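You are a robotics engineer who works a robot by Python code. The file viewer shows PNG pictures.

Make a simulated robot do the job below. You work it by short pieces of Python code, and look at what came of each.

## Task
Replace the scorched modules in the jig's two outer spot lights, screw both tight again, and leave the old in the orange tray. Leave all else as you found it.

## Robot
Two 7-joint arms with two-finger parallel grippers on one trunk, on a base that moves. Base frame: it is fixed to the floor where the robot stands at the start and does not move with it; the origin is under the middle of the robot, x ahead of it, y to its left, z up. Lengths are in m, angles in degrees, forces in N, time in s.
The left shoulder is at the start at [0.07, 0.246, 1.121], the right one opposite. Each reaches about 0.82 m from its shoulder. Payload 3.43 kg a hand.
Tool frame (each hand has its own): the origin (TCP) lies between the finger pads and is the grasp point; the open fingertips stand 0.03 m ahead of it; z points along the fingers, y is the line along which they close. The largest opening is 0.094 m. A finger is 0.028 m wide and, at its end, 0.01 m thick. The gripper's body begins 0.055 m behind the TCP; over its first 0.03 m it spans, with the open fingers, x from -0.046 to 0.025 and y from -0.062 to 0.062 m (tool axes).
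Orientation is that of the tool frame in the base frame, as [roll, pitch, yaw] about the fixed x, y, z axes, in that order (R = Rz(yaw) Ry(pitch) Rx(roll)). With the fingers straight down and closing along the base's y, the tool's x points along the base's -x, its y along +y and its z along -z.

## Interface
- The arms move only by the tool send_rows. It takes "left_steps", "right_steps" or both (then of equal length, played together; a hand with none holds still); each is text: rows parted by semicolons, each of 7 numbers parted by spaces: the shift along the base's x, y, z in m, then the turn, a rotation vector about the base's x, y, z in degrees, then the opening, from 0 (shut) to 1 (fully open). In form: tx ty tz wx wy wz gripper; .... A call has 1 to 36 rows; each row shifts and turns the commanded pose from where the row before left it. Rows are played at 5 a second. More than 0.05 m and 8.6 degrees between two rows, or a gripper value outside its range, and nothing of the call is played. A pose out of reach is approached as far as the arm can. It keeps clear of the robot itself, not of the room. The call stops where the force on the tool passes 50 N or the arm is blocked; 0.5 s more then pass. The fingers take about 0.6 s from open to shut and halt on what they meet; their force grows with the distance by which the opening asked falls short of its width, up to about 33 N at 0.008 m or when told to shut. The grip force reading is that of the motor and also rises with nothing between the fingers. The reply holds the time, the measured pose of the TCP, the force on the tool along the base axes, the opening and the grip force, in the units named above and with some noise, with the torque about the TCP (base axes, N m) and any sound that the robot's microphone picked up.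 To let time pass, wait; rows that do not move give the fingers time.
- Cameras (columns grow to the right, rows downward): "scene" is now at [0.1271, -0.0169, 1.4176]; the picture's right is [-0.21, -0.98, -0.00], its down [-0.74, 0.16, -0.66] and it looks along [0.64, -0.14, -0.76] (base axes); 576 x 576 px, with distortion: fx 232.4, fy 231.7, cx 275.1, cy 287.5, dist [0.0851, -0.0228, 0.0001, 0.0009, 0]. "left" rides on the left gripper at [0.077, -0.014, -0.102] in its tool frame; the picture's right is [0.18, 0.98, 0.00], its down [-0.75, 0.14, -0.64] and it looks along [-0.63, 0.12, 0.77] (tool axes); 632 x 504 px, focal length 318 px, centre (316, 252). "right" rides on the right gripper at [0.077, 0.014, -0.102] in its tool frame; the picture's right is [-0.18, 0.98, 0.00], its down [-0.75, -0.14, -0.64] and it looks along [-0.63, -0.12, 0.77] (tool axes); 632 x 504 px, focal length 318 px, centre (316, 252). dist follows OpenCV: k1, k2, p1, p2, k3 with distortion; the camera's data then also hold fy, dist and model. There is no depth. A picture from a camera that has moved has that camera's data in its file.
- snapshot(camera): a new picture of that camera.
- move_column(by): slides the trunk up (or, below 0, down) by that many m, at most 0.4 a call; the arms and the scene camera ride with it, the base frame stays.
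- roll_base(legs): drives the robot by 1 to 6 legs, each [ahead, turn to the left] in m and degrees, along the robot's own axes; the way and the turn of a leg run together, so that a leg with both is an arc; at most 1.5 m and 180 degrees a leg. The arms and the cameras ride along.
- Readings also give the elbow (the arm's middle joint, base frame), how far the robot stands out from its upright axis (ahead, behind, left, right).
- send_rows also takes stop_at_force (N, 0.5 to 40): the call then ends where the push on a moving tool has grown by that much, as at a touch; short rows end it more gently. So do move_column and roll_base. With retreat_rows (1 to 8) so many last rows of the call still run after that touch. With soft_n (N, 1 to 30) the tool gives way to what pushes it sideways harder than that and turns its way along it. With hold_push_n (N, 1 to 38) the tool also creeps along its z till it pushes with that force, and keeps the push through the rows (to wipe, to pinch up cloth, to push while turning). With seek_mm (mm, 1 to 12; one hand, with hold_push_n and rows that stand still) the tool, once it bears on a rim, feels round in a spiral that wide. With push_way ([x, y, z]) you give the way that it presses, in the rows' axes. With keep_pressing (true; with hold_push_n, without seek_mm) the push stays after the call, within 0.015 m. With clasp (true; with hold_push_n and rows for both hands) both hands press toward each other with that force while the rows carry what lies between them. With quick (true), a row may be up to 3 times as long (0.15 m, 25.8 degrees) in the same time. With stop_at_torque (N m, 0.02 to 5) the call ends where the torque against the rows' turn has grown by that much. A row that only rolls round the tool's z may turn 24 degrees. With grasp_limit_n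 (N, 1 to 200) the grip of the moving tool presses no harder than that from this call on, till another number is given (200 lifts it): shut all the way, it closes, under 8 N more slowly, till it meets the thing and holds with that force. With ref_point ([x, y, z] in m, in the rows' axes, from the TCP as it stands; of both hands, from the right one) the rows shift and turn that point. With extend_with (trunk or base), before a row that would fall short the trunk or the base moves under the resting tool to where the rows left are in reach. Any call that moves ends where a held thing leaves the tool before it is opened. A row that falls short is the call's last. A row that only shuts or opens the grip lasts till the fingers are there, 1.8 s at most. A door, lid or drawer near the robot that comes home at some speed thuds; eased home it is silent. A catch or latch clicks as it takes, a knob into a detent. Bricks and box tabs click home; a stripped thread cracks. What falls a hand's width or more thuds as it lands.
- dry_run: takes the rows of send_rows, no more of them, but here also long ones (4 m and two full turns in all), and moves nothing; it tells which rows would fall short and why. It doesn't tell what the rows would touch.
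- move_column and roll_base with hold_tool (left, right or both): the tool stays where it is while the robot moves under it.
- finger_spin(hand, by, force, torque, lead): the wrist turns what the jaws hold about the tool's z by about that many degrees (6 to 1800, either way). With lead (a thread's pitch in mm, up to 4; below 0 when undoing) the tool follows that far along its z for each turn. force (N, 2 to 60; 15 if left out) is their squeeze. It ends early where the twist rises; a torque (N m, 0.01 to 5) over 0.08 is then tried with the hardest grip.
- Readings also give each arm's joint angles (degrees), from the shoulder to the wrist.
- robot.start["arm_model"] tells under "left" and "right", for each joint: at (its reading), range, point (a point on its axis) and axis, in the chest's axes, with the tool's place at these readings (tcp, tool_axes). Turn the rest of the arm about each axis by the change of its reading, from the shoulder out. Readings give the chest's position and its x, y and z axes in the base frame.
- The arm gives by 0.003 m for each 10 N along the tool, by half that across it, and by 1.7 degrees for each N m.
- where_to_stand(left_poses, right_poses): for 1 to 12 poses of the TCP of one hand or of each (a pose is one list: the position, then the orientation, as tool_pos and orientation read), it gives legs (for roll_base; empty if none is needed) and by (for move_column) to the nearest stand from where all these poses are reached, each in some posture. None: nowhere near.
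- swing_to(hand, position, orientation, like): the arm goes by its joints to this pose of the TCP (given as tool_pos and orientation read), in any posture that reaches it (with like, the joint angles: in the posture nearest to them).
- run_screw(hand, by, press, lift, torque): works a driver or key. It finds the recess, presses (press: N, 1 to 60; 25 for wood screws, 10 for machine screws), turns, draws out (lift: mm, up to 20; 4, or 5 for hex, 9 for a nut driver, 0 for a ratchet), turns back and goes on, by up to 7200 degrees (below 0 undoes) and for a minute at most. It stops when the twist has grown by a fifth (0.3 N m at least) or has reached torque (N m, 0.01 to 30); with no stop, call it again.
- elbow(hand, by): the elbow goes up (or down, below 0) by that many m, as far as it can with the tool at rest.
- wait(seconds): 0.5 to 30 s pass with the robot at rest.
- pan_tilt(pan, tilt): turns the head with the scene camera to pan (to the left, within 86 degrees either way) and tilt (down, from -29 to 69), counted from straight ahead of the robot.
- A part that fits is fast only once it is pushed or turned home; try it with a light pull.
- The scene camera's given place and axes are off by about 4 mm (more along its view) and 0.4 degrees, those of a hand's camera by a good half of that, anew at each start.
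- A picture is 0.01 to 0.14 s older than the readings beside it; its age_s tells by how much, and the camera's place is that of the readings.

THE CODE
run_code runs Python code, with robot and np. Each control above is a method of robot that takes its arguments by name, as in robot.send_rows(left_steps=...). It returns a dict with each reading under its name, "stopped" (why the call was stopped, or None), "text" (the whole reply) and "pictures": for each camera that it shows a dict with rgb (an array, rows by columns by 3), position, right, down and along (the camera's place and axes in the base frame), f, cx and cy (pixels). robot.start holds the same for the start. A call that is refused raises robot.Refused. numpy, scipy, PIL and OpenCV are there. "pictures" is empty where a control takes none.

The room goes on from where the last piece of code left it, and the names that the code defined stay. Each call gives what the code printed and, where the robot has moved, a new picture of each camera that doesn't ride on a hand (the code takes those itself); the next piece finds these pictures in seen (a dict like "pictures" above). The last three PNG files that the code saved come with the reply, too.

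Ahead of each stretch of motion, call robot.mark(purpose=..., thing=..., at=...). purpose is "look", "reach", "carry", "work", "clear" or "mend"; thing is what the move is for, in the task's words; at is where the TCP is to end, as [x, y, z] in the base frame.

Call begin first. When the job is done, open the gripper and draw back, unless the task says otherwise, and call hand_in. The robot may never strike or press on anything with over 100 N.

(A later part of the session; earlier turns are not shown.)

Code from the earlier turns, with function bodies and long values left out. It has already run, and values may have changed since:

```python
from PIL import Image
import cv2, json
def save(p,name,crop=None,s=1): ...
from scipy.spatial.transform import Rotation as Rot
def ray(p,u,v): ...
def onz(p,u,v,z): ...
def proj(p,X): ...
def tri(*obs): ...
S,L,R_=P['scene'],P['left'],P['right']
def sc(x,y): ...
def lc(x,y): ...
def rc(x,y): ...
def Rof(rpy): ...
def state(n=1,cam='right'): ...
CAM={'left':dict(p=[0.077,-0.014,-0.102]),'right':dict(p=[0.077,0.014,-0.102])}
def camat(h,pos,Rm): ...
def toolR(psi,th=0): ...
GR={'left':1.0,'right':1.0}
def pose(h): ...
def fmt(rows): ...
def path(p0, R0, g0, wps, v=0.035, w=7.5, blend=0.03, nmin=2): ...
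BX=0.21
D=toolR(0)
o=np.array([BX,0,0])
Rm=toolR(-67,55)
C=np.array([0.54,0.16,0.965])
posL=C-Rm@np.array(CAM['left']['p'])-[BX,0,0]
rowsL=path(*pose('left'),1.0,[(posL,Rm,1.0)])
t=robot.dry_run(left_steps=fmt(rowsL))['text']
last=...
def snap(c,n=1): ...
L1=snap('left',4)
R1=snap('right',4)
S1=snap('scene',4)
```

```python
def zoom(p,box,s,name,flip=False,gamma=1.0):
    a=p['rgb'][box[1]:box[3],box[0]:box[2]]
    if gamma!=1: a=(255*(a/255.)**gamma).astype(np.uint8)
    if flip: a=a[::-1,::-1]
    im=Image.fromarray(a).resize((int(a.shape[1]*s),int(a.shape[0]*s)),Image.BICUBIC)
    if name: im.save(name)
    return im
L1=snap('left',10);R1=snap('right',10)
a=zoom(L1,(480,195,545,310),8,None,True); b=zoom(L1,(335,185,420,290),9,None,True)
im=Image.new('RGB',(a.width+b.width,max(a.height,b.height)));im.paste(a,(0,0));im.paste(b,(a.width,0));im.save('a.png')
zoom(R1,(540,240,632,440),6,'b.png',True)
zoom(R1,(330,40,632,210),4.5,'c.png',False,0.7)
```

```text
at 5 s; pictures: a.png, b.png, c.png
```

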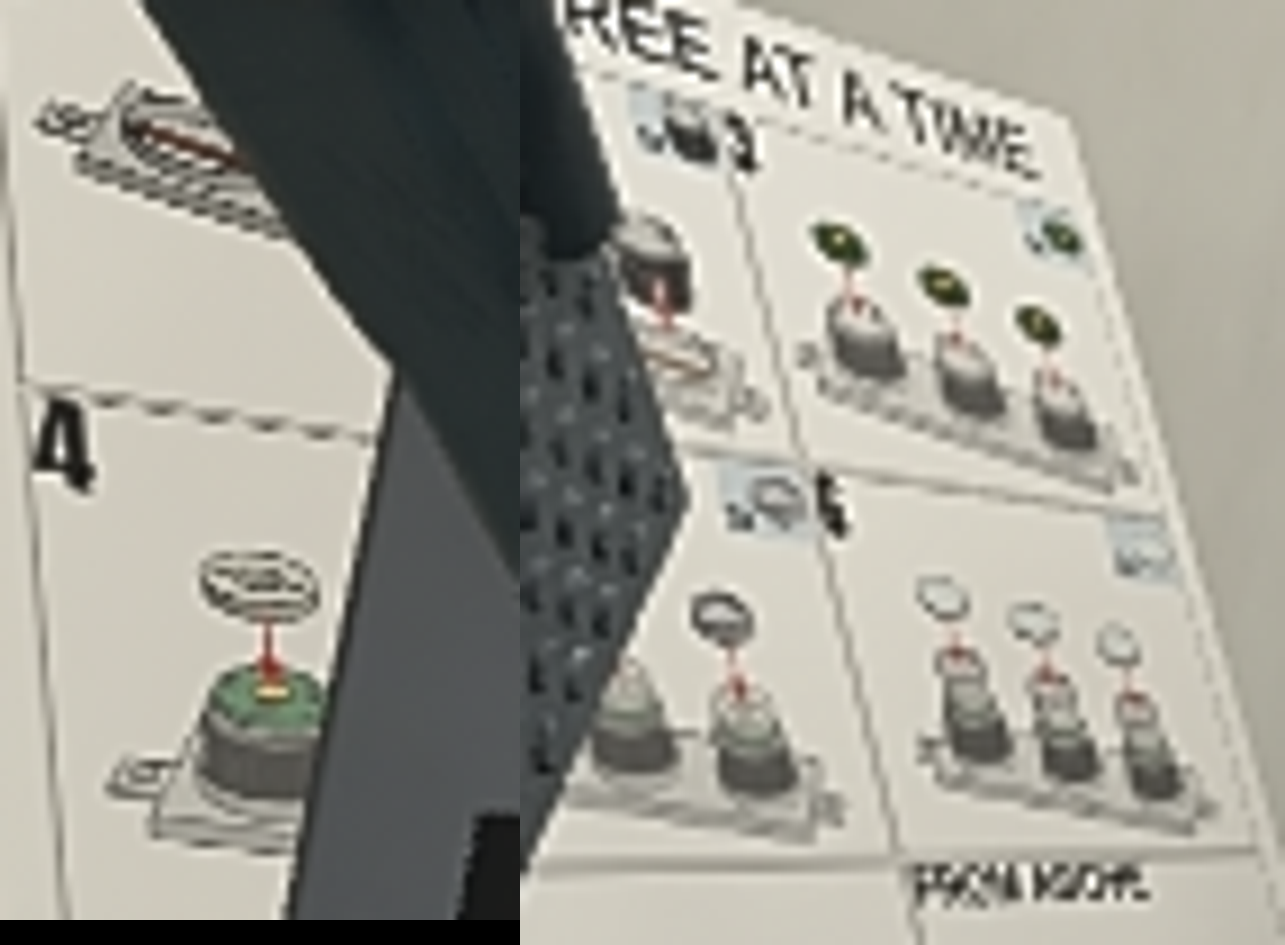

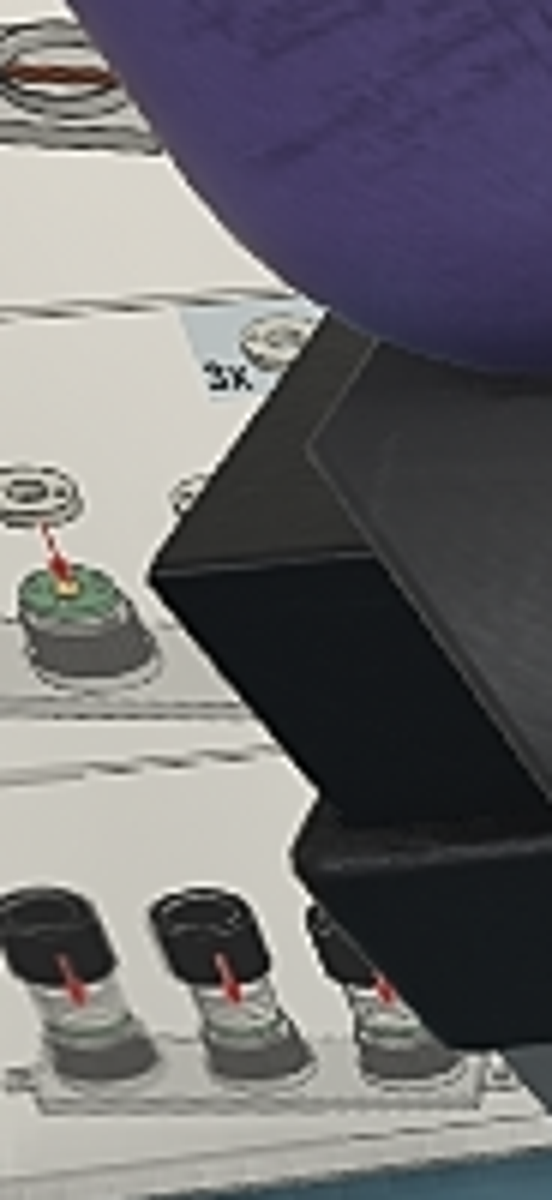

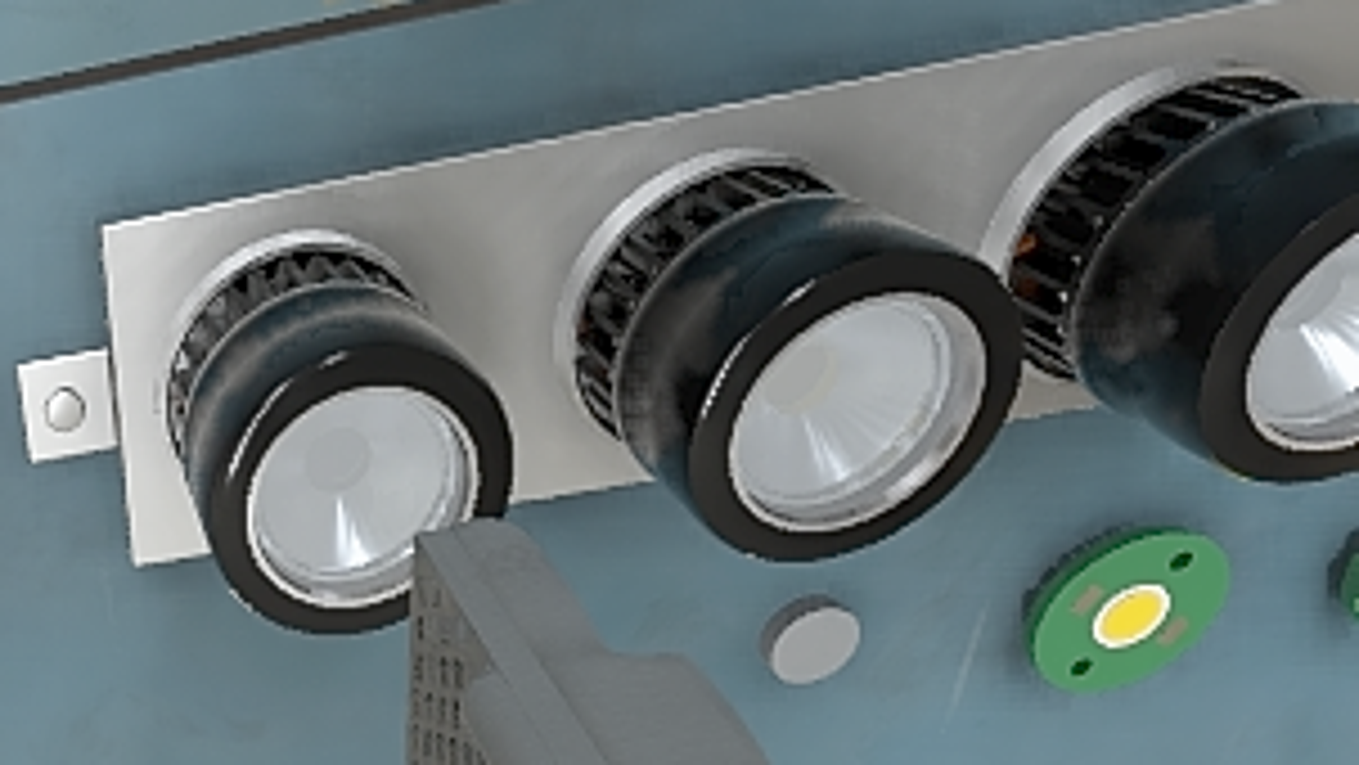

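```python
for h,p in (('left',L1),('right',R1)):
    t,Rt=pose(h); print(h,Rt.T@(p['position']-t),[Rt.T@p[k] for k in ['right','down','along']])
print(repr(R1['position'][0]))
def side(ims,name):
    im=Image.new('RGB',(sum(a.width for a in ims),max(a.height for a in ims)));x=0
    for a in ims: im.paste(a,(x,0));x+=a.width
    im.save(name)
side([zoom(R1,(180,185,250,285),10,None,gamma=.7),zoom(R1,(405,145,475,245),10,None,gamma=.7)],'a.png')
side([zoom(R_,(180,185,250,285),10,None,gamma=.7),zoom(R_,(405,145,475,245),10,None,gamma=.7)],'b.png')
```

```text
left [ 0.075  -0.0141 -0.101 ] [array([ 0.1839,  0.983 , -0.0011]), array([-0.753 ,  0.1402, -0.6429]), array([-0.6317,  0.1191,  0.7659])]
right [ 0.0765  0.0172 -0.1043] [array([-0.1835,  0.983 , -0.0004]), array([-0.7526, -0.1408, -0.6433]), array([-0.6324, -0.1178,  0.7656])]
np.float64(0.5384000000000001)
at 5 s; pictures: a.png, b.png
```

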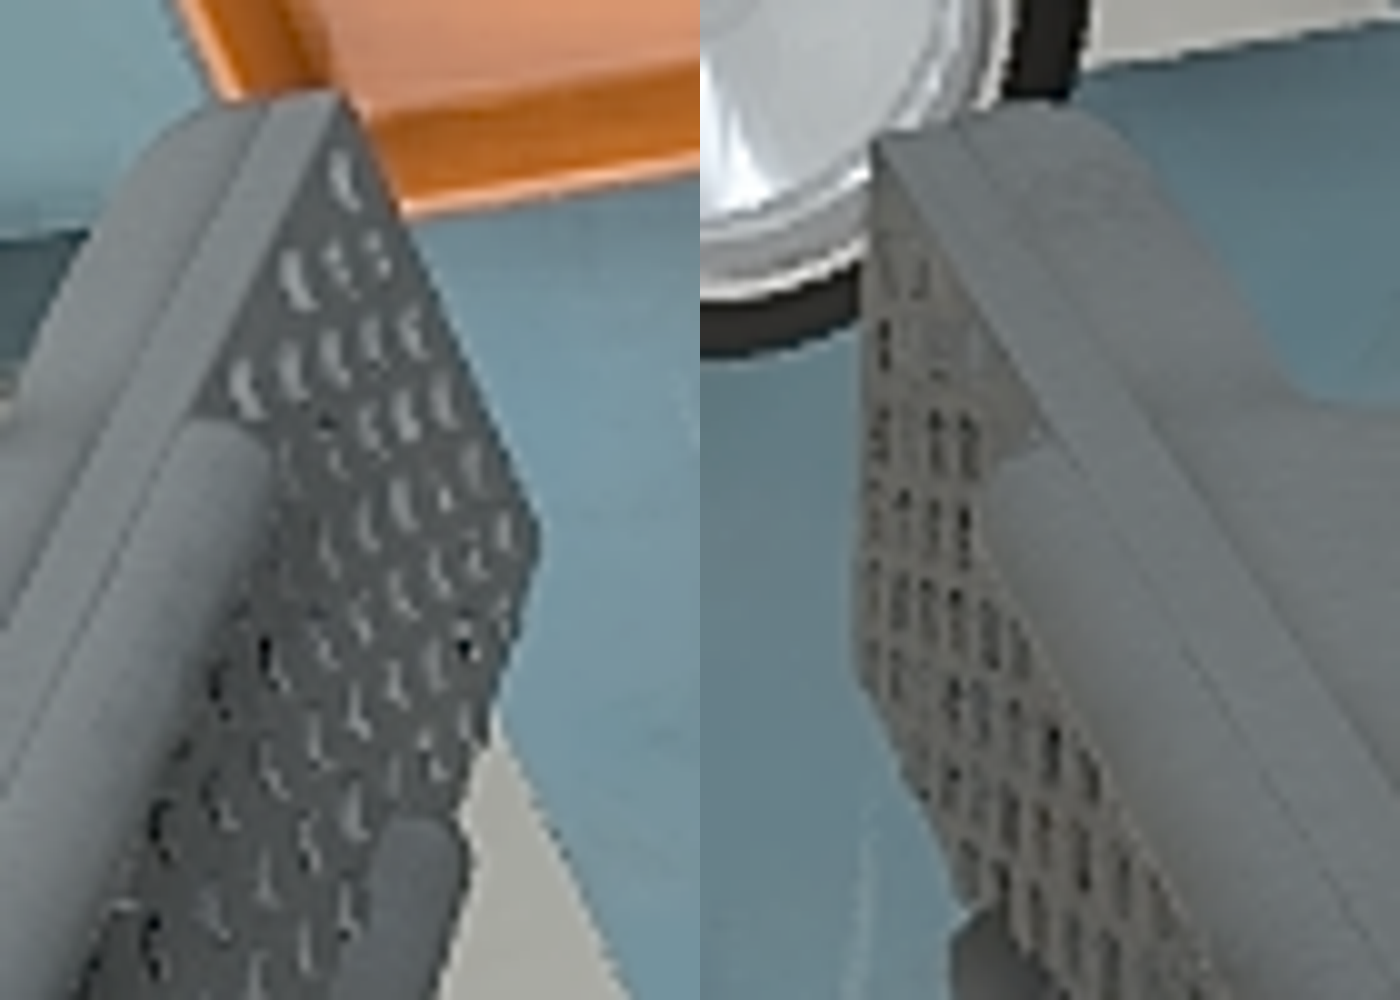

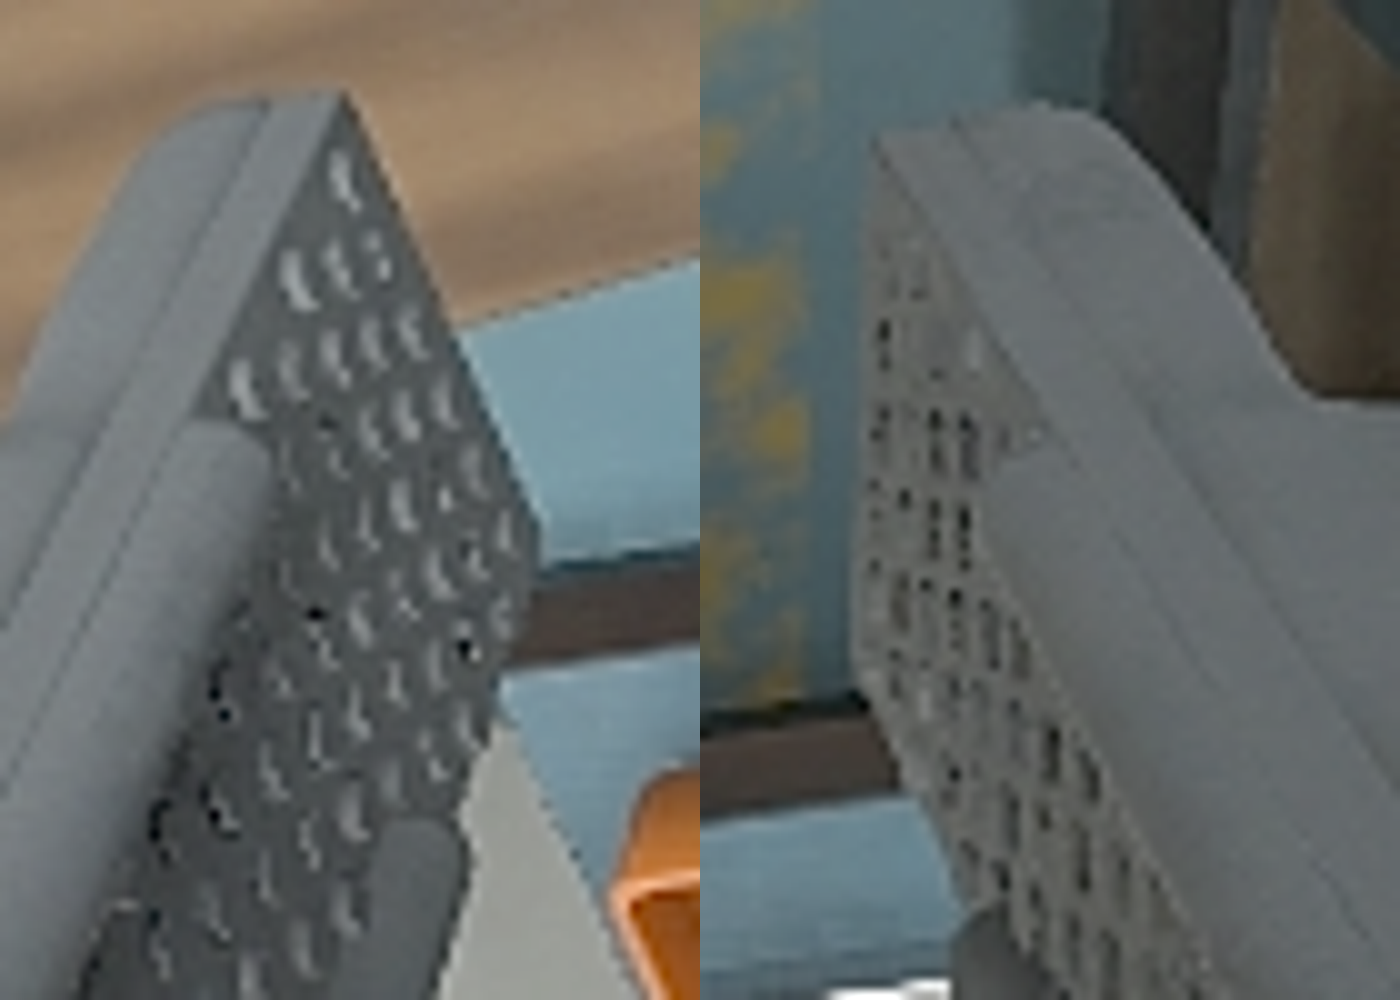

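```python
from scipy.optimize import least_squares
ax0=np.array([[-0.1830,0.9831,-0.0004],[-0.7526,-0.1404,-0.6433],[-0.6325,-0.1174,0.7656]])
def tcam(p,rv=np.zeros(3)):
    A=ax0@Rot.from_rotvec(rv).as_matrix().T
    return dict(position=np.array(p),right=A[0],down=A[1],along=A[2],f=318.,cx=316.,cy=252.)
uv=np.array([[214.2,193.8],[234.5,238.5],[422.3,158.8],[420.3,212.2]])
def tips(a=.014,w=.047,z=.03): return np.array([[a,-w,z],[-a,-w,z],[a,w,z],[-a,w,z]])
for p in ([.077,.014,-.102],[.0768,.017,-.1042]):
    print(proj(tcam(p),tips())); print([onz(tcam(p),u,v,.03) for u,v in uv])
f=least_squares(lambda x:(proj(tcam(x[:3]),tips(x[3]))-uv).ravel(),[.077,.014,-.102,.014],x_scale=.001);print(f.x,f.fun)
f=least_squares(lambda x:np.r_[(proj(tcam(x[:3],x[4:]),tips(x[3]))-uv).ravel()/.3,x[4:]/.003],[.077,.014,-.102,.014,0,0,0],x_scale=.001);print(f.x,f.fun)
```

```text
[[211.8537 189.8523]
 [232.8086 236.9139]
 [417.918  154.2208]
 [416.7837 208.7166]]
[array([ 0.0118, -0.0467,  0.03  ]), array([-0.0152, -0.0465,  0.03  ]), array([0.0115, 0.0489, 0.03  ]), array([-0.0164,  0.0487,  0.03  ])]
[[206.8472 188.2169]
 [228.0921 234.9152]
 [409.6811 152.9453]
 [409.4918 206.9209]]
[array([ 0.0105, -0.0447,  0.03  ]), array([-0.0169, -0.0445,  0.03  ]), array([0.0102, 0.0525, 0.03  ]), array([-0.0181,  0.0523,  0.03  ])]
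[ 0.0778  0.0128 -0.0999  0.0135] [ 0.1483  0.2512  0.0436  1.0533 -0.2965 -0.28    0.1387 -0.929 ]
[ 0.0779  0.0129 -0.0998  0.0135  0.0034 -0.0007 -0.0036] [ 0.476  -0.9547 -0.4109  1.9857 -0.3627  0.6265  0.2961 -1.5631  1.1484
 -0.2417 -1.1905]
at 5 s; pictures: none, as the robot has not moved
```

```python
PN=np.array([.077,.014,-.102]); PF=np.array([.0778,.0128,-.0999]); RVF=np.zeros(3)
U,_,Vt=np.linalg.svd(ax0); ax0=U@Vt
def tcp_of(p):
    A=np.stack([p['right'],p['down'],p['along']],1); U,_,Vt=np.linalg.svd(A@ax0); Rt=U@Vt
    return p['position']-Rt@PN,Rt
def fix(p,pf=None,rv=None):
    pf=PF if pf is None else pf; rv=RVF if rv is None else rv
    t,Rt=tcp_of(p); c=tcam(pf,rv); q=dict(p)
    q['position']=t+Rt@pf
    for k in ['right','down','along']: q[k]=Rt@c[k]
    return q
def l1(x,y): return (L1,560-x/3,320-y/3)
def r1(x,y): return (fix(R1),x/2,y/2)
def r1z(x,y): return (fix(R1),330+x/4.5,40+y/4.5)
def s1(x,y): return (S1,220+x/5,170+y/5)
def r0(x,y): return (fix(R_),x/2,y/2)
def l0(x,y): return (L,x/2,y/2)
print('modB',tri(l1(561,659),r1z(1131,615),s1(325,695),l0(400,523)))
print('modA',tri(l1(406,728),s1(210,717),l0(505,535)))
print('d0',tri(l1(669,628),r1z(815,646),s1(438,683)))
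print('d1',tri(l1(692,533),r1(786,496),s1(597,568)))
print('d2',tri(l1(750,515),r1(679,510),s1(698,552)))
print('rscrew',tri(r1z(64,409),r0(723,540)))
print('lscrew',tri(l1(752,815),r0(1131,486),l0(435,408),s1(328,843)))
print('top m',tri(l1(932,500),r1z(858,412),s1(580,726),l0(125,438)))
print('top r',tri(l1(985,479),r1z(364,496),s1(735,700)))
print('top l',tri(l1(856,535),s1(424,754)))
c=tcam(PF)
def onx(p,u,v,x):
    o,d=ray(p,u,v); return o+d*(x-o[0])/d[0]
print('finger profile',[onx(c,u,v,.0135) for u,v in [(444,155.5),(465,185),(483,186),(533,262),(440,188),(434,193)]])
```

```text
modB (array([ 0.7557, -0.1422,  0.8128]), [0.001, 0.0018, 0.0037, 0.0016])
modA (array([ 0.7522, -0.0658,  0.8143]), [0.001, 0.0018, 0.0017])
d0 (array([ 0.7537, -0.2158,  0.8069]), [0.0013, 0.0019, 0.0028])
d1 (array([ 0.8272, -0.3553,  0.8067]), [0.0018, 0.0021, 0.0035])
d2 (array([ 0.8262, -0.4294,  0.8073]), [0.0021, 0.0018, 0.0034])
rscrew (array([ 0.66  , -0.4024,  0.8014]), [0.0004, 0.0004])
lscrew (array([ 0.6589, -0.1195,  0.8029]), [0.0022, 0.0014, 0.0004, 0.0031])
top m (array([ 0.6577, -0.2602,  0.8811]), [0.0013, 0.0016, 0.0029, 0.0029])
top r (array([ 0.6577, -0.3489,  0.8807]), [0.0011, 0.0013, 0.002])
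top l (array([ 0.657 , -0.1681,  0.8814]), [0.0005, 0.0005])
finger profile [array([0.0135, 0.056 , 0.0294]), array([0.0135, 0.0556, 0.0036]), array([0.0135, 0.0609, 0.0011]), array([ 0.0135,  0.058 , -0.0386]), array([0.0135, 0.047 , 0.0043]), array([0.0135, 0.0442, 0.0016])]
at 5 s; pictures: none, as the robot has not moved
```

```python
W=0.094
def show(r):
    print('t',r['t'],'stop',r['stopped'],'| pos',r['right_tool_pos'],r['right_orientation'],'F',r['right_ft_force'],'M',r['right_moment'],'open',r['right_opening'],'grip',r['right_grasp_force'],'j',r['right_joint angles'])
    for l in r['text'].split('\n'):
        if not l.startswith(('t:','left_','right_tool','right_ori','right_ft_force:','right_moment:','right_opening','right_grasp','right_joint angles','right_elbow','trunk travel','robot x','stands','chest','head','left joints')): print('   >',l)
def now():
    return tcp_of(snap('right'))
def yaw_of(Rt): return np.degrees(np.arctan2(-Rt[1,0],-Rt[0,0]))
def go(wps,v=0.035,w=7.5,blend=0.03,nmin=2,pre=[],post=[],**kw):
    global last
    t,Rt=now()
    g0=pre[-1][6] if pre else GR['right']
    rows=list(pre)+path(t,Rt,g0,wps,v,w,blend,nmin)+list(post)
    last=robot.send_rows(right_steps=fmt(rows),**kw); GR['right']=rows[-1][6]
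    show(last); t,Rt=now(); print('   true',t,'yaw %.2f'%yaw_of(Rt),'z',Rt[:,2],'rows',len(rows))
    return last
tgt=[0.658,-0.170,0.935]
robot.mark(purpose='reach',thing='cap of the left spot light',at=tgt)
go([(tgt,D,0.074/W)])
R2=snap('right',6);L2=snap('left',6)
save(R2,'r.png',(0,0,632,360),2)
zoom(L2,(150,0,450,280),4,'l.png',True,.7)
```

```text
t 7.7 stop None | pos [0.656, -0.1722, 0.9342] [-179.9, 0.4, 179.8] F [0.4, -0.6, 0.0] M [-0.02, 0.03, -0.02] open 0.0739 grip 0.0 j [155.4, -10.9, 7.2, 115.6, 22.3, -44.8, 14.8]
   > right joints allow a turn about the tool's z of: [30.0, -260.0]
   true [ 0.657  -0.1695  0.9339] yaw -0.26 z [ 0.0064 -0.002  -1.    ] rows 10
at 8 s; pictures: scene, r.png, l.png
```

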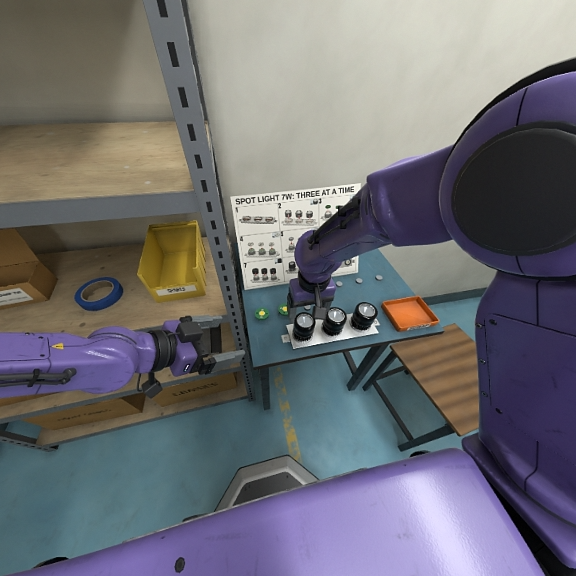

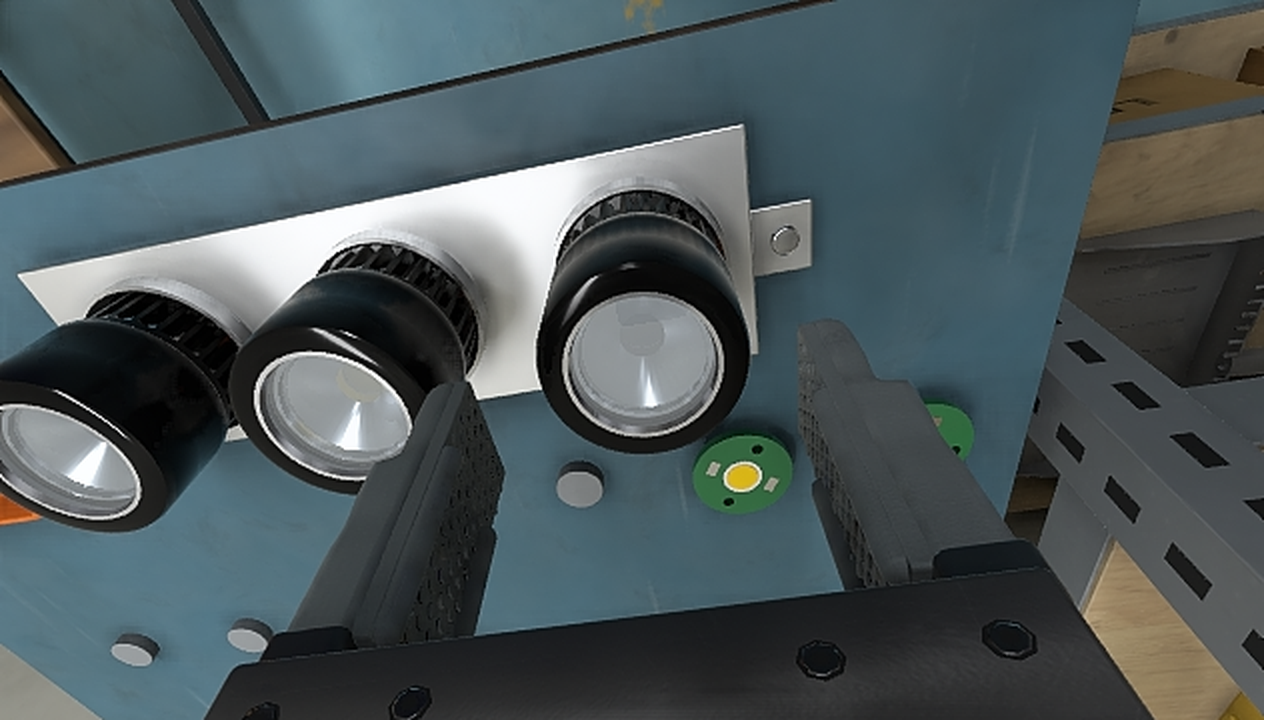

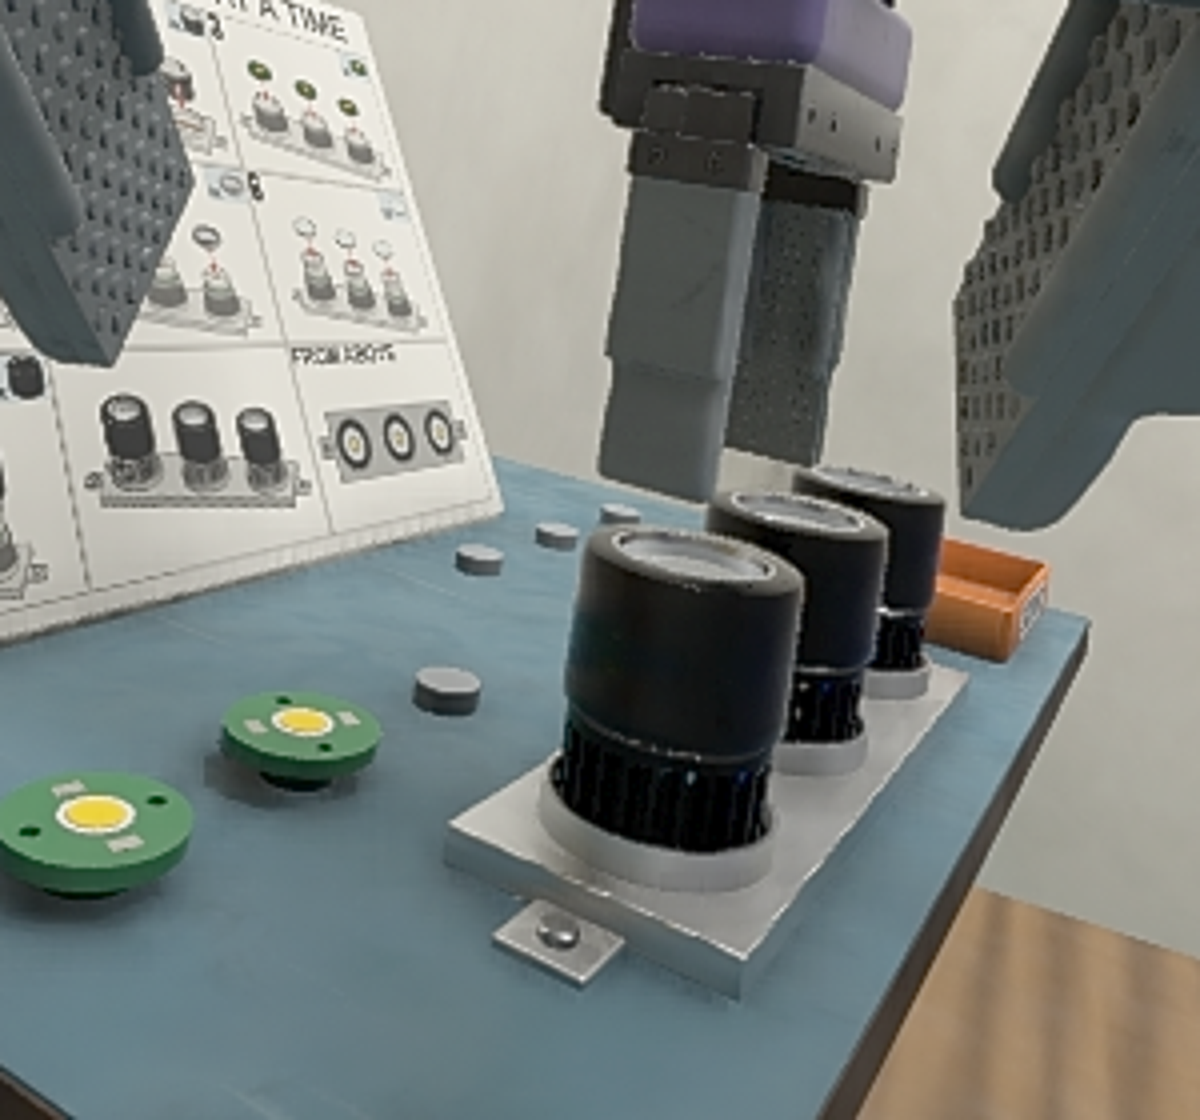

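```python
from scipy.ndimage import map_coordinates, gaussian_filter1d
def circ(c,r,a): return np.stack([c[0]+r*np.cos(a),c[1]+r*np.sin(a),np.full(len(a),c[2])],1)
def chan(p,kind):
    a=p['rgb'].astype(float)
    if kind=='gray': return a@[.3,.59,.11]
    if kind=='green': return a[...,1]-a[...,2]
    if kind=='red': return a[...,0]
    if kind=='blue': return a[...,2]
    if kind=='gr': return a[...,1]-a[...,0]
def edges(p,c,r,pol,kind='gray',rng=4,arcs=[(0,360)],step=4,thr=6):
    # pol=+1: brighter outward
    I=chan(p,kind); a=np.radians(np.concatenate([np.arange(x,y,step) for x,y in arcs]))
    q=proj(p,circ(c,r,a)); tq=proj(p,circ(c,r,a+.01))-q; n=np.stack([tq[:,1],-tq[:,0]],1); n/=np.linalg.norm(n,axis=1)[:,None]
    n*=np.sign(((proj(p,circ(c,r*1.02,a))-q)*n).sum(1))[:,None]
    s=np.arange(-rng-1,rng+1.01,.1); out=[]
    for qi,ni in zip(q,n):
        if not(3<qi[0]<I.shape[1]-3 and 3<qi[1]<I.shape[0]-3): continue
        pts=qi+s[:,None]*ni; v=map_coordinates(I,[pts[:,1]-.5,pts[:,0]-.5],order=1,mode='nearest')
        g=gaussian_filter1d(v,5,order=1)*10; g=np.abs(g) if pol==0 else g*pol
        k=10+np.argmax(g[10:-10])
        if g[k]>thr and 10<k<len(s)-11: out.append(pts[k])
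    return np.array(out)
def back(p,uv,z):
    d=np.outer((uv[:,0]-p['cx'])/p['f'],p['right'])+np.outer((uv[:,1]-p['cy'])/p['f'],p['down'])+p['along']
    return p['position']+d*((z-p['position'][2])/d[:,2])[:,None]
def cres(p,uv,c,r):
    X=back(p,uv,c[2]); a=np.arctan2(X[:,1]-c[1],X[:,0]-c[0]); q=proj(p,circ(c,r,a)); tq=proj(p,circ(c,r,a+.01))-q
    tq/=np.linalg.norm(tq,axis=1)[:,None]; d=uv-q; return d[:,0]*tq[:,1]-d[:,1]*tq[:,0]
def cfit(obs,c,r,fz=False,fr=False):
    x0=np.r_[c,r]; free=[0,1]+([] if fz else [2])+([] if fr else [3])
    def F(y):
        x=x0.copy();x[free]=y; return np.concatenate([cres(p,uv,x[:3],x[3]) for p,uv in obs])
    f=least_squares(F,x0[free],x_scale=.001,loss='cauchy',f_scale=.3); x=x0.copy();x[free]=f.x
    return x,round(float(np.median(np.abs(f.fun))),3),len(f.fun)
def track(p,c,r,pol,kind='gray',arcs=[(0,360)],rngs=(6,3,1.5),fr=False,**k):
    x=np.r_[c,r]
    for g in rngs:
        uv=edges(p,x[:3],x[3],pol,kind,g,arcs,**k); x,m,n=cfit([(p,uv)],x[:3],x[3],fz=True,fr=fr)
    return uv,x,m,n
def overlay(p,box,s,circles=[],pts=[],flip=False,gamma=.8,name=None,P3=[]):
    a=np.array(zoom(p,box,s,None,False,gamma))
    for c in circles:
        q=(proj(p,circ(c[:3],c[3],np.radians(np.arange(0,360,5))))-box[:2])*s
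        for u,v in q: cv2.circle(a,(int(u),int(v)),1,(255,0,0),-1)
    for uv in pts:
        for u,v in (np.atleast_2d(uv)-box[:2])*s: cv2.circle(a,(int(u),int(v)),1,(0,255,255),-1)
    for X in P3:
        for u,v in (proj(p,np.array(X,float))-box[:2])*s: cv2.drawMarker(a,(int(u),int(v)),(255,0,255),cv2.MARKER_CROSS,11,1)
    if flip: a=a[::-1,::-1]
    im=Image.fromarray(a)
    if name: im.save(name)
    return im
E={}
for nm,y in dict(l=-.170,m=-.26,r=-.35).items():
    obs=[]
    for k,p in dict(R1=R1,R2=R2).items():
        uv,x,m,n=track(fix(p),[.658,y,.881],.0205,-1); print(nm,k,x,m,n); obs.append((fix(p),uv)); E[nm,k]=uv
    print(nm,cfit(obs,x[:3],x[3]))
obs=[]
for k,p in dict(R1=R1,R2=R2).items():
    uv,x,m,n=track(fix(p),[.756,-.1425,.813],.0085,-1,'red'); print('B',k,x,m,n); obs.append((fix(p),uv)); E['B',k]=uv
print(cfit(obs,x[:3],x[3]))
overlay(fix(R2),(0,40,500,300),2.8,pts=[E[n,'R2'] for n in 'lmrB'],name='a.png')
```

```text
l R1 [ 0.6613 -0.1712  0.881   0.0218] 0.096 37
l R2 [ 0.6606 -0.1688  0.881   0.0215] 0.1 90
l (array([ 0.6621, -0.169 ,  0.8782,  0.0219]), 0.145, 127)
m R1 [ 0.6606 -0.2607  0.881   0.0218] 0.1 90
m R2 [ 0.66   -0.2572  0.881   0.0215] 0.1 73
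m (array([ 0.6617, -0.2591,  0.8781,  0.022 ]), 0.153, 163)
r R1 [ 0.66   -0.3501  0.881   0.0218] 0.101 81
r R2 [ 0.6593 -0.3458  0.881   0.0216] 0.096 65
r (array([ 0.6611, -0.3495,  0.878 ,  0.022 ]), 0.168, 146)
B R1 [ 0.7577 -0.1428  0.813   0.0087] 0.101 90
B R2 [ 0.7568 -0.1407  0.813   0.0085] 0.092 90
(array([ 0.7595, -0.1404,  0.8099,  0.0087]), 0.129, 180)
at 8 s; pictures: a.png
```

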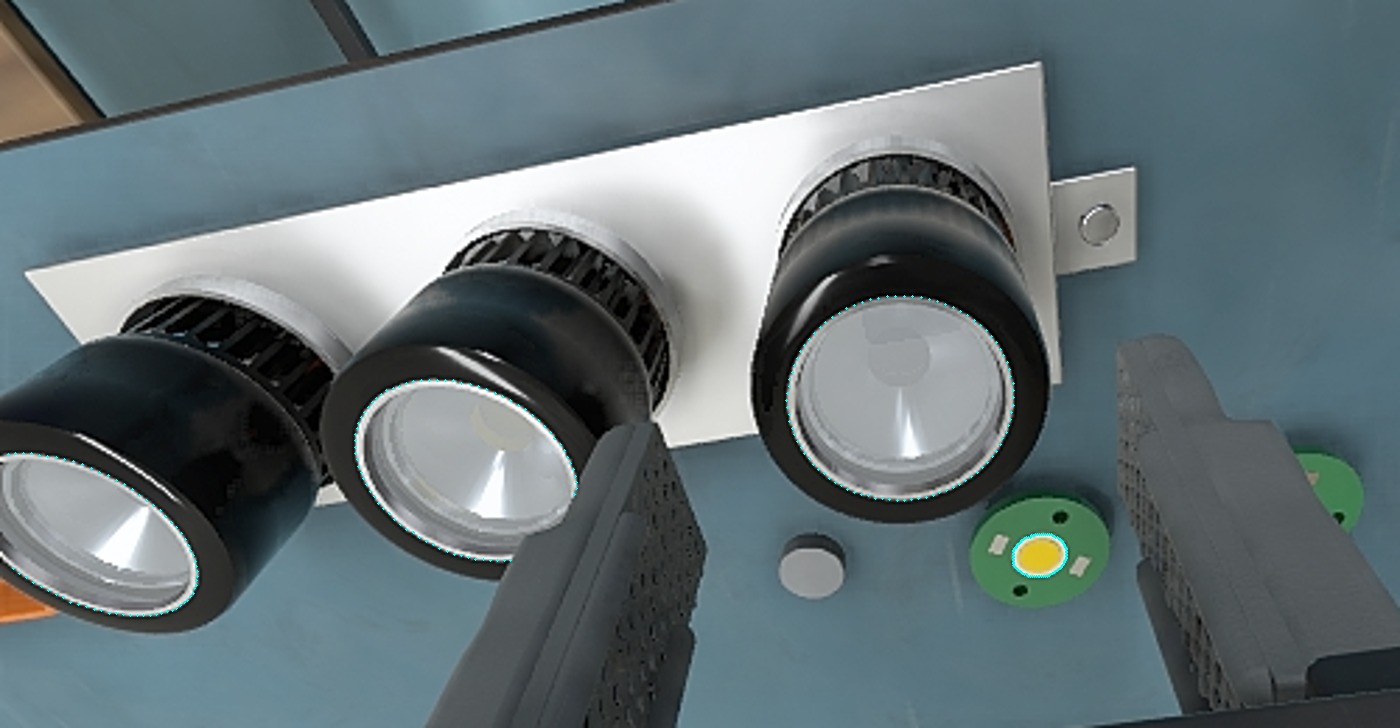

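```python
UVT=np.array([[214.2,193.8],[234.5,238.5],[422.3,158.8],[420.3,212.2]])
side([zoom(R2,(200,180,270,280),10,None,gamma=.6),zoom(R2,(380,150,450,250),10,None,gamma=.6)],'a.png')
# more circles: pedestal tops and module rim
C0={'l':[.662,-.169,.878,.022],'m':[.6617,-.259,.878,.022],'r':[.6611,-.3495,.878,.022],'B':[.7595,-.1404,.81,.0087]}
for nm,c in dict(d0=[.758,-.2145,.804,.009],d1=[.831,-.355,.804,.009],d2=[.83,-.43,.804,.009]).items():
    obs=[]
    for k,p in dict(R1=R1,R2=R2).items():
        uv,x,m,n=track(fix(p),c[:3],c[3],-1,'red',rngs=(4,2,1.5)); obs.append((fix(p),uv)); E[nm,k]=uv
    x,m,n=cfit(obs,x[:3],x[3]); print(nm,x,m,n); C0[nm]=x
overlay(L2,(200,20,470,200),5,circles=[np.array(v) for v in C0.values()],flip=True,name='b.png',P3=[tcp_of(R2)[0]+tips(.0135,.037)@tcp_of(R2)[1].T])
```

```text
d0 [ 0.7572 -0.215   0.8043  0.0108] 0.139 180
d1 [ 0.8302 -0.3564  0.8057  0.0108] 0.095 113
d2 [ 0.8313 -0.4315  0.8038  0.0108] 0.097 180
at 8 s; pictures: a.png, b.png
```

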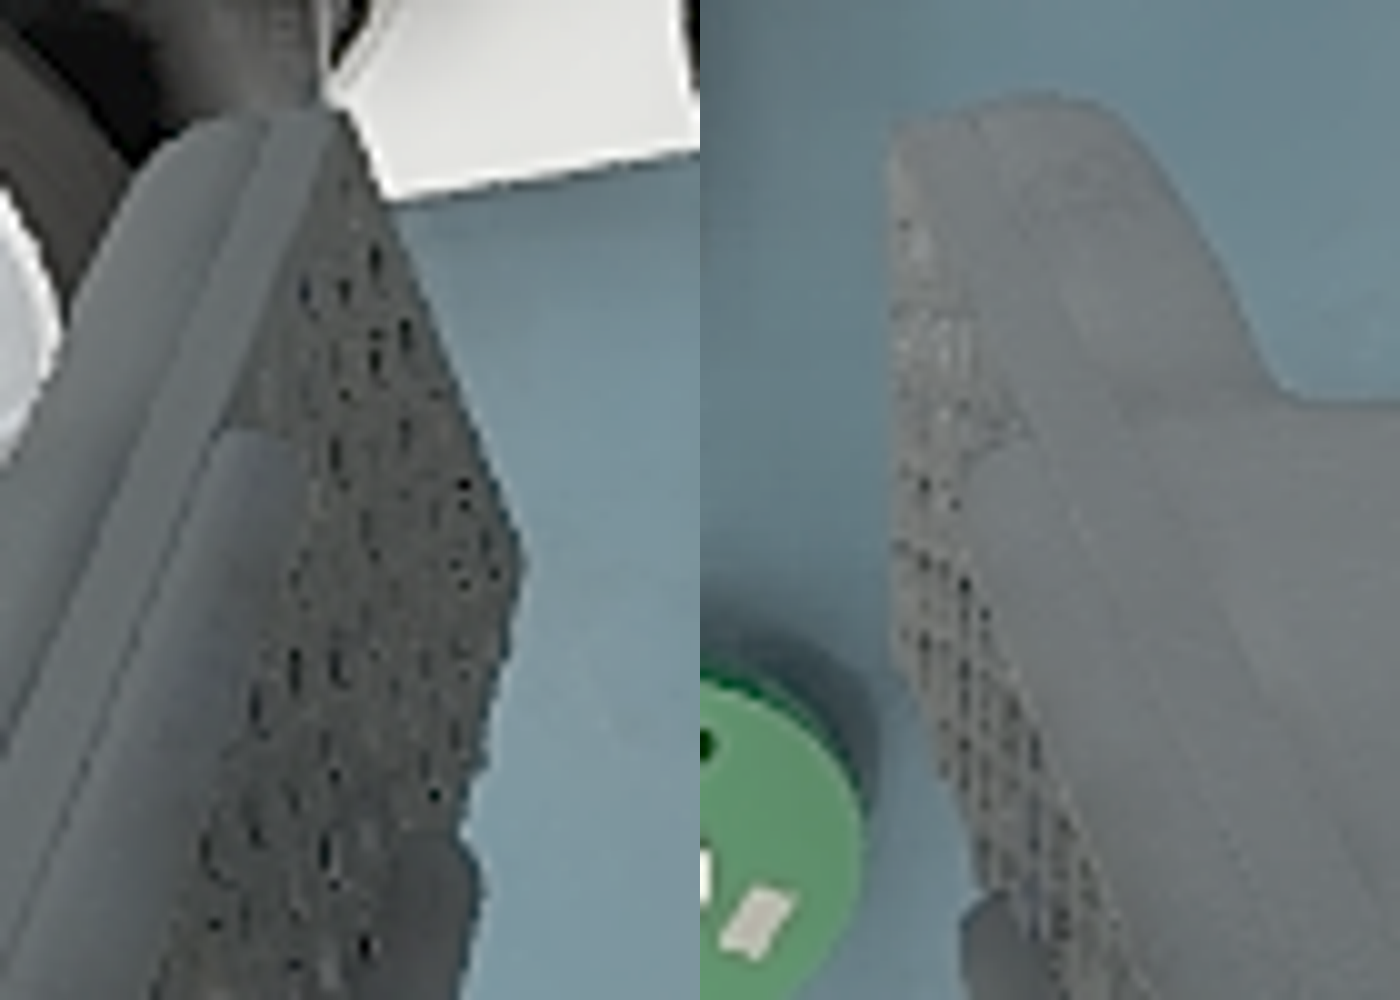

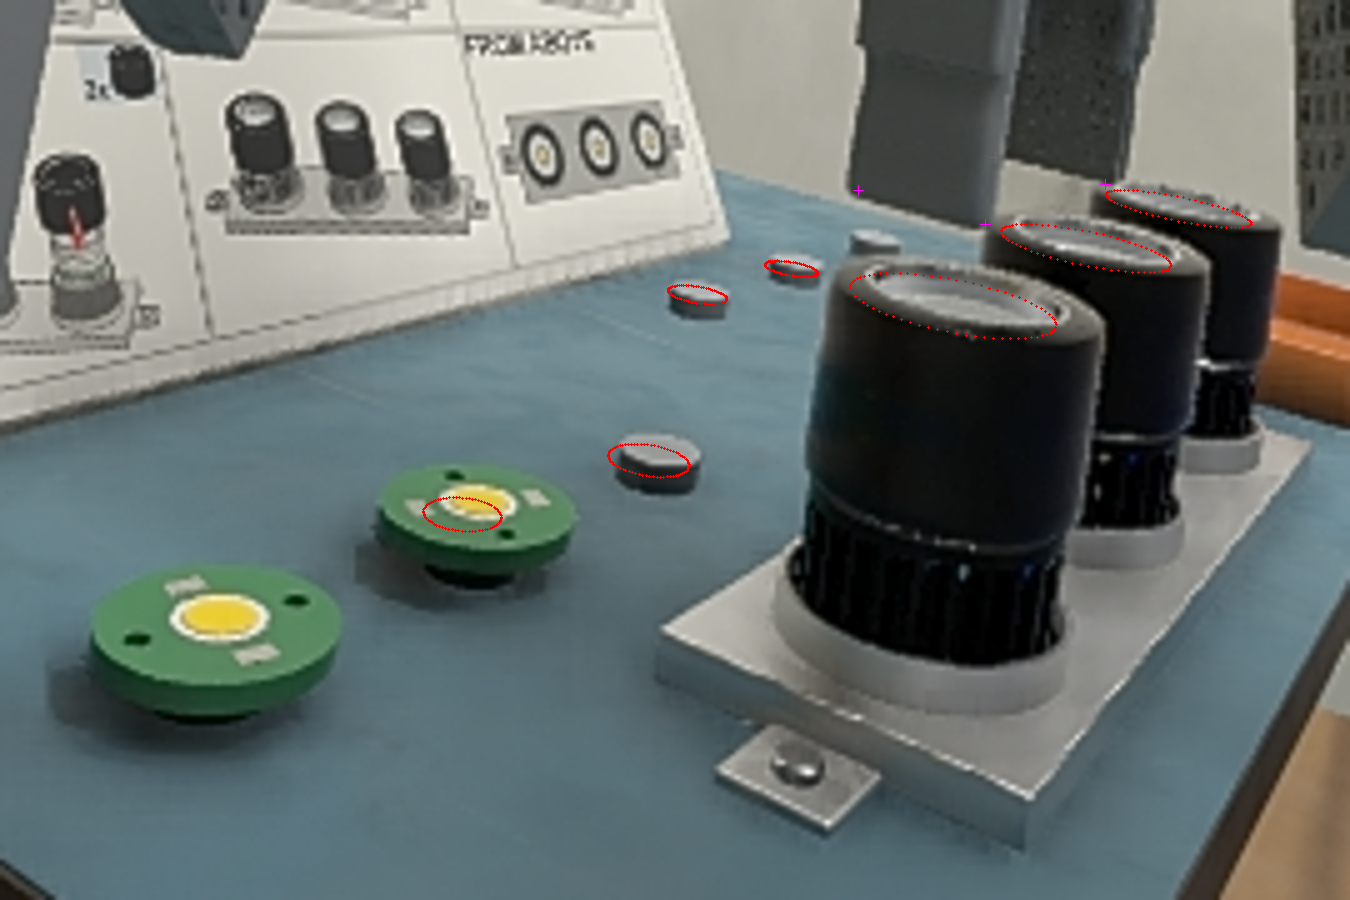

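```python
def fixL(p,x=None):
    x=XL if x is None else x
    q=dict(p); q['position']=p['position']+x[:3]; M=Rot.from_rotvec(x[3:]).as_matrix()
    for k in ['right','down','along']: q[k]=M@p[k]
    return q
XL=np.array([.003,0,-.002,0,0,0.])
V={'R1':R1,'R2':R2,'L1':L1}
C0['A']=[.758,-.064,.81,.0087]
for nm in ['l','m','r','B','A','d0']:
    c=np.array(C0[nm]); uv,x,m,n=track(fixL(L1),c[:3],c[3],-1,'red',rngs=(2.5,1.5,1.2),fr=True); E[nm,'L1']=uv; print(nm,x,m,n)
uv,x,m,n=track(fix(R2),C0['B'][:3],.021,-1,'green',arcs=[(-80,80)]);print(x,m,n)
FING=[(UVT,.047),(np.array([[234,190.3],[252.7,235.3],[398.8,162.8],[399,215.5]]),.03695)]
def ba(names):
    x0=np.r_[PF,RVF,XL,.0135,np.concatenate([C0[n] for n in names])]
    def F(x):
        cams={k:(fixL(p,x[6:12]) if k[0]=='L' else fix(p,x[:3],x[3:6])) for k,p in V.items()}
        out=[]
        for (n,k),uv in E.items():
            if n in names and k in cams:
                c=x[13+4*names.index(n):][:4]; e=cres(cams[k],uv,c[:3],c[3]); out.append(np.sign(e)*np.sqrt(np.log1p((e/.3)**2))*np.sqrt(8/90))
        for uv,w in FING: out.append((proj(tcam(x[:3],x[3:6]),tips(x[12],w))-uv).ravel()/.4)
        out+= [(x[:3]-PN)/.002,x[3:6]/.004,x[6:9]/.003,x[9:12]/.004]
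        return np.concatenate(out)
    f=least_squares(F,x0,x_scale=.001); sd=np.sqrt(np.diag(np.linalg.inv(f.jac.T@f.jac)))
    return f.x,sd,f.cost
names=['l','m','r','B','d0','d1','d2']
x,sd,cost=ba(names); print(cost,x[:13],sd[:13]); print(np.c_[x[13:].reshape(-1,4),sd[13:].reshape(-1,4)])
t2,Rt2=tcp_of(R2)
overlay(fixL(L2,x[6:12]),(200,20,470,200),5,circles=list(x[13:].reshape(-1,4)),flip=True,name='b.png',P3=[t2+tips(.0135,.037)@Rt2.T])
```

```text
l [ 0.6632 -0.1732  0.878   0.022 ] 0.109 61
m [ 0.6626 -0.2629  0.878   0.022 ] 0.168 54
r [ 0.6616 -0.3509  0.878   0.022 ] 0.122 62
B [ 0.761  -0.1452  0.81    0.0087] 0.1 90
A [ 0.7593 -0.0689  0.81    0.0087] 0.107 90
d0 [ 0.7591 -0.2203  0.8043  0.0108] 0.1 90
[ 0.759  -0.1405  0.81    0.022 ] 0.049 40
32.45751280934408 [ 0.0784  0.0126 -0.0993  0.0008 -0.0051 -0.0042  0.0014  0.0037 -0.0017
 -0.0004  0.001   0.0026  0.0136] [0.0003 0.0002 0.0003 0.0011 0.002  0.0011 0.0011 0.0013 0.0011 0.0022
 0.0022 0.0024 0.0001]
[[ 0.6622 -0.169   0.8783  0.0219  0.0003  0.0001  0.0004  0.0001]
 [ 0.6621 -0.259   0.8782  0.022   0.0002  0.0002  0.0003  0.0001]
 [ 0.6618 -0.3494  0.8781  0.0221  0.0003  0.0002  0.0003  0.0001]
 [ 0.7595 -0.1402  0.8106  0.0087  0.0005  0.0002  0.0006  0.0001]
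 [ 0.7576 -0.2146  0.805   0.0108  0.0004  0.0003  0.0005  0.0001]
 [ 0.831  -0.3557  0.8068  0.0108  0.0007  0.0005  0.0007  0.0002]
 [ 0.8327 -0.4307  0.8049  0.0108  0.0006  0.0005  0.0006  0.0001]]
at 8 s; pictures: b.png
```

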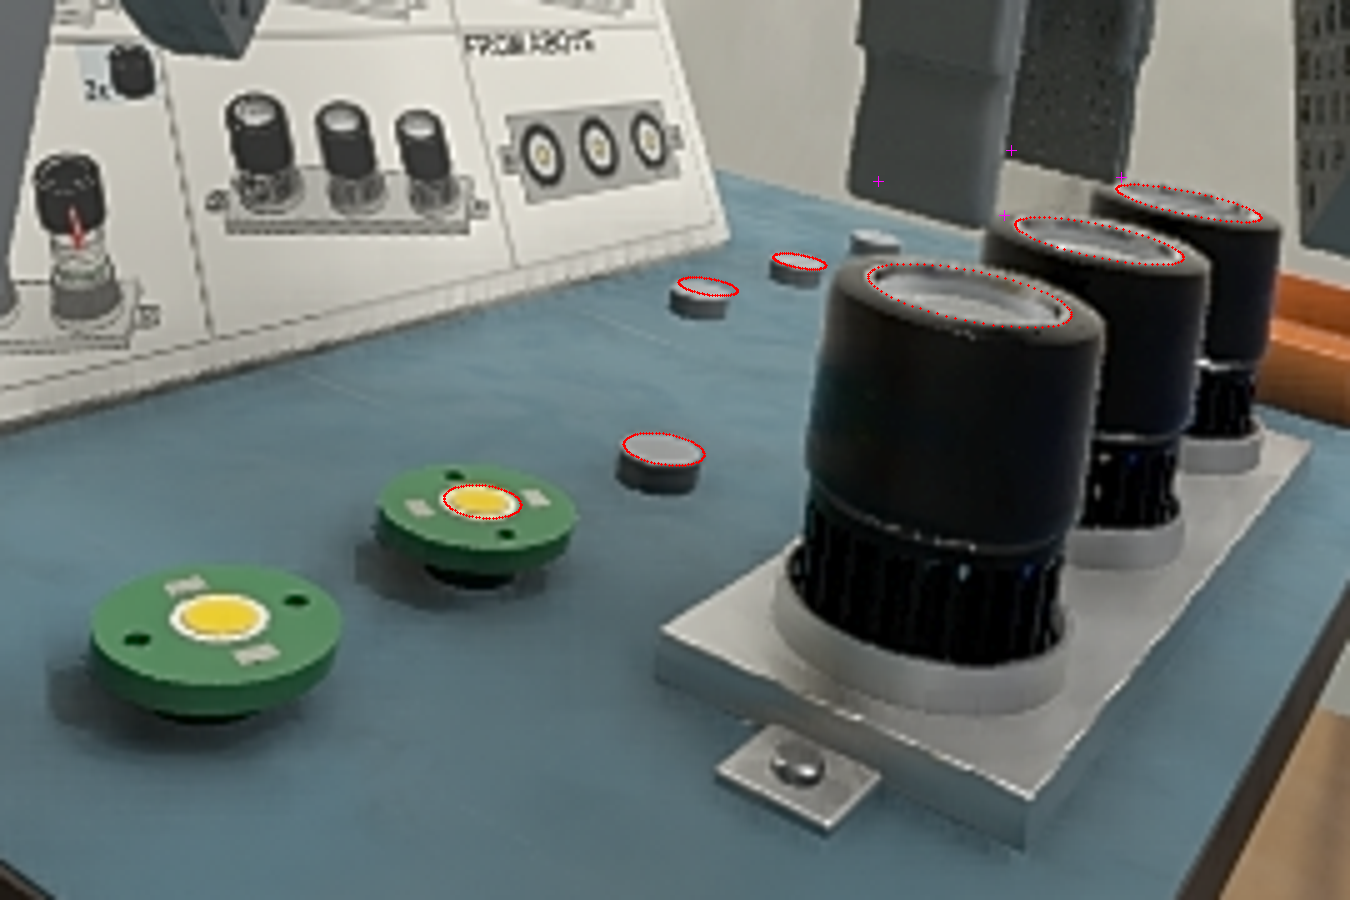

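```python
print(L1['position'],L2['position'],L1['along'],L2['along'],L1['right'],L2['right'])
XL=x[6:12].copy()
for i,n in enumerate(names): C0[n]=x[13+4*i:][:4].copy()
C0['A']=[.758,-.064,.8106,.0087]
for nm in ['l','m','r','B','A','d0','d1','d2']:
  for k,p in (('L1',L1),('L2',L2)):
    c=np.array(C0[nm]); 
    if nm=='d1': c=np.array([.8325,-.356,.805,.0108])
    uv,y,m,n=track(fixL(p),c[:3],c[3],-1,'red',rngs=(2,1.5,1.2),fr=True); E[nm,k]=uv; print(nm,k,proj(fixL(p),y[:3]),m,n)
zoom(L2,(235,145,310,200),16,'b.png',False,.8)
```

```text
[0.5394 0.159  0.964 ] [0.5379 0.1599 0.9652] [ 0.4974 -0.8641  0.0761] [ 0.4977 -0.8641  0.0756] [ 0.8623  0.4829 -0.1528] [ 0.8623  0.4836 -0.1505]
l L1 [[275.4449 141.565 ]] 0.177 61
l L2 [[276.8962 141.3017]] 0.193 57
m L1 [[249.6279 152.2874]] 0.192 54
m L2 [[250.775  151.8606]] 0.19 55
r L1 [[231.8633 159.4664]] 0.119 61
r L2 [[232.8556 159.2156]] 0.174 57
B L1 [[373.2341 100.0824]] 0.102 90
B L2 [[374.2867  99.523 ]] 0.107 89
A L1 [[424.7014  77.0474]] 0.101 90
A L2 [[425.97    76.5077]] 0.1 90
d0 L1 [[336.871  110.4868]] 0.101 90
d0 L2 [[337.8427 110.108 ]] 0.101 90
d1 L1 [[329.1419 142.4138]] 0.104 90
d1 L2 [[329.773  141.8975]] 0.148 90
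d2 L1 [[309.9494 148.3252]] 0.108 90
d2 L2 [[310.3945 147.6793]] 0.105 90
at 8 s; pictures: b.png
```

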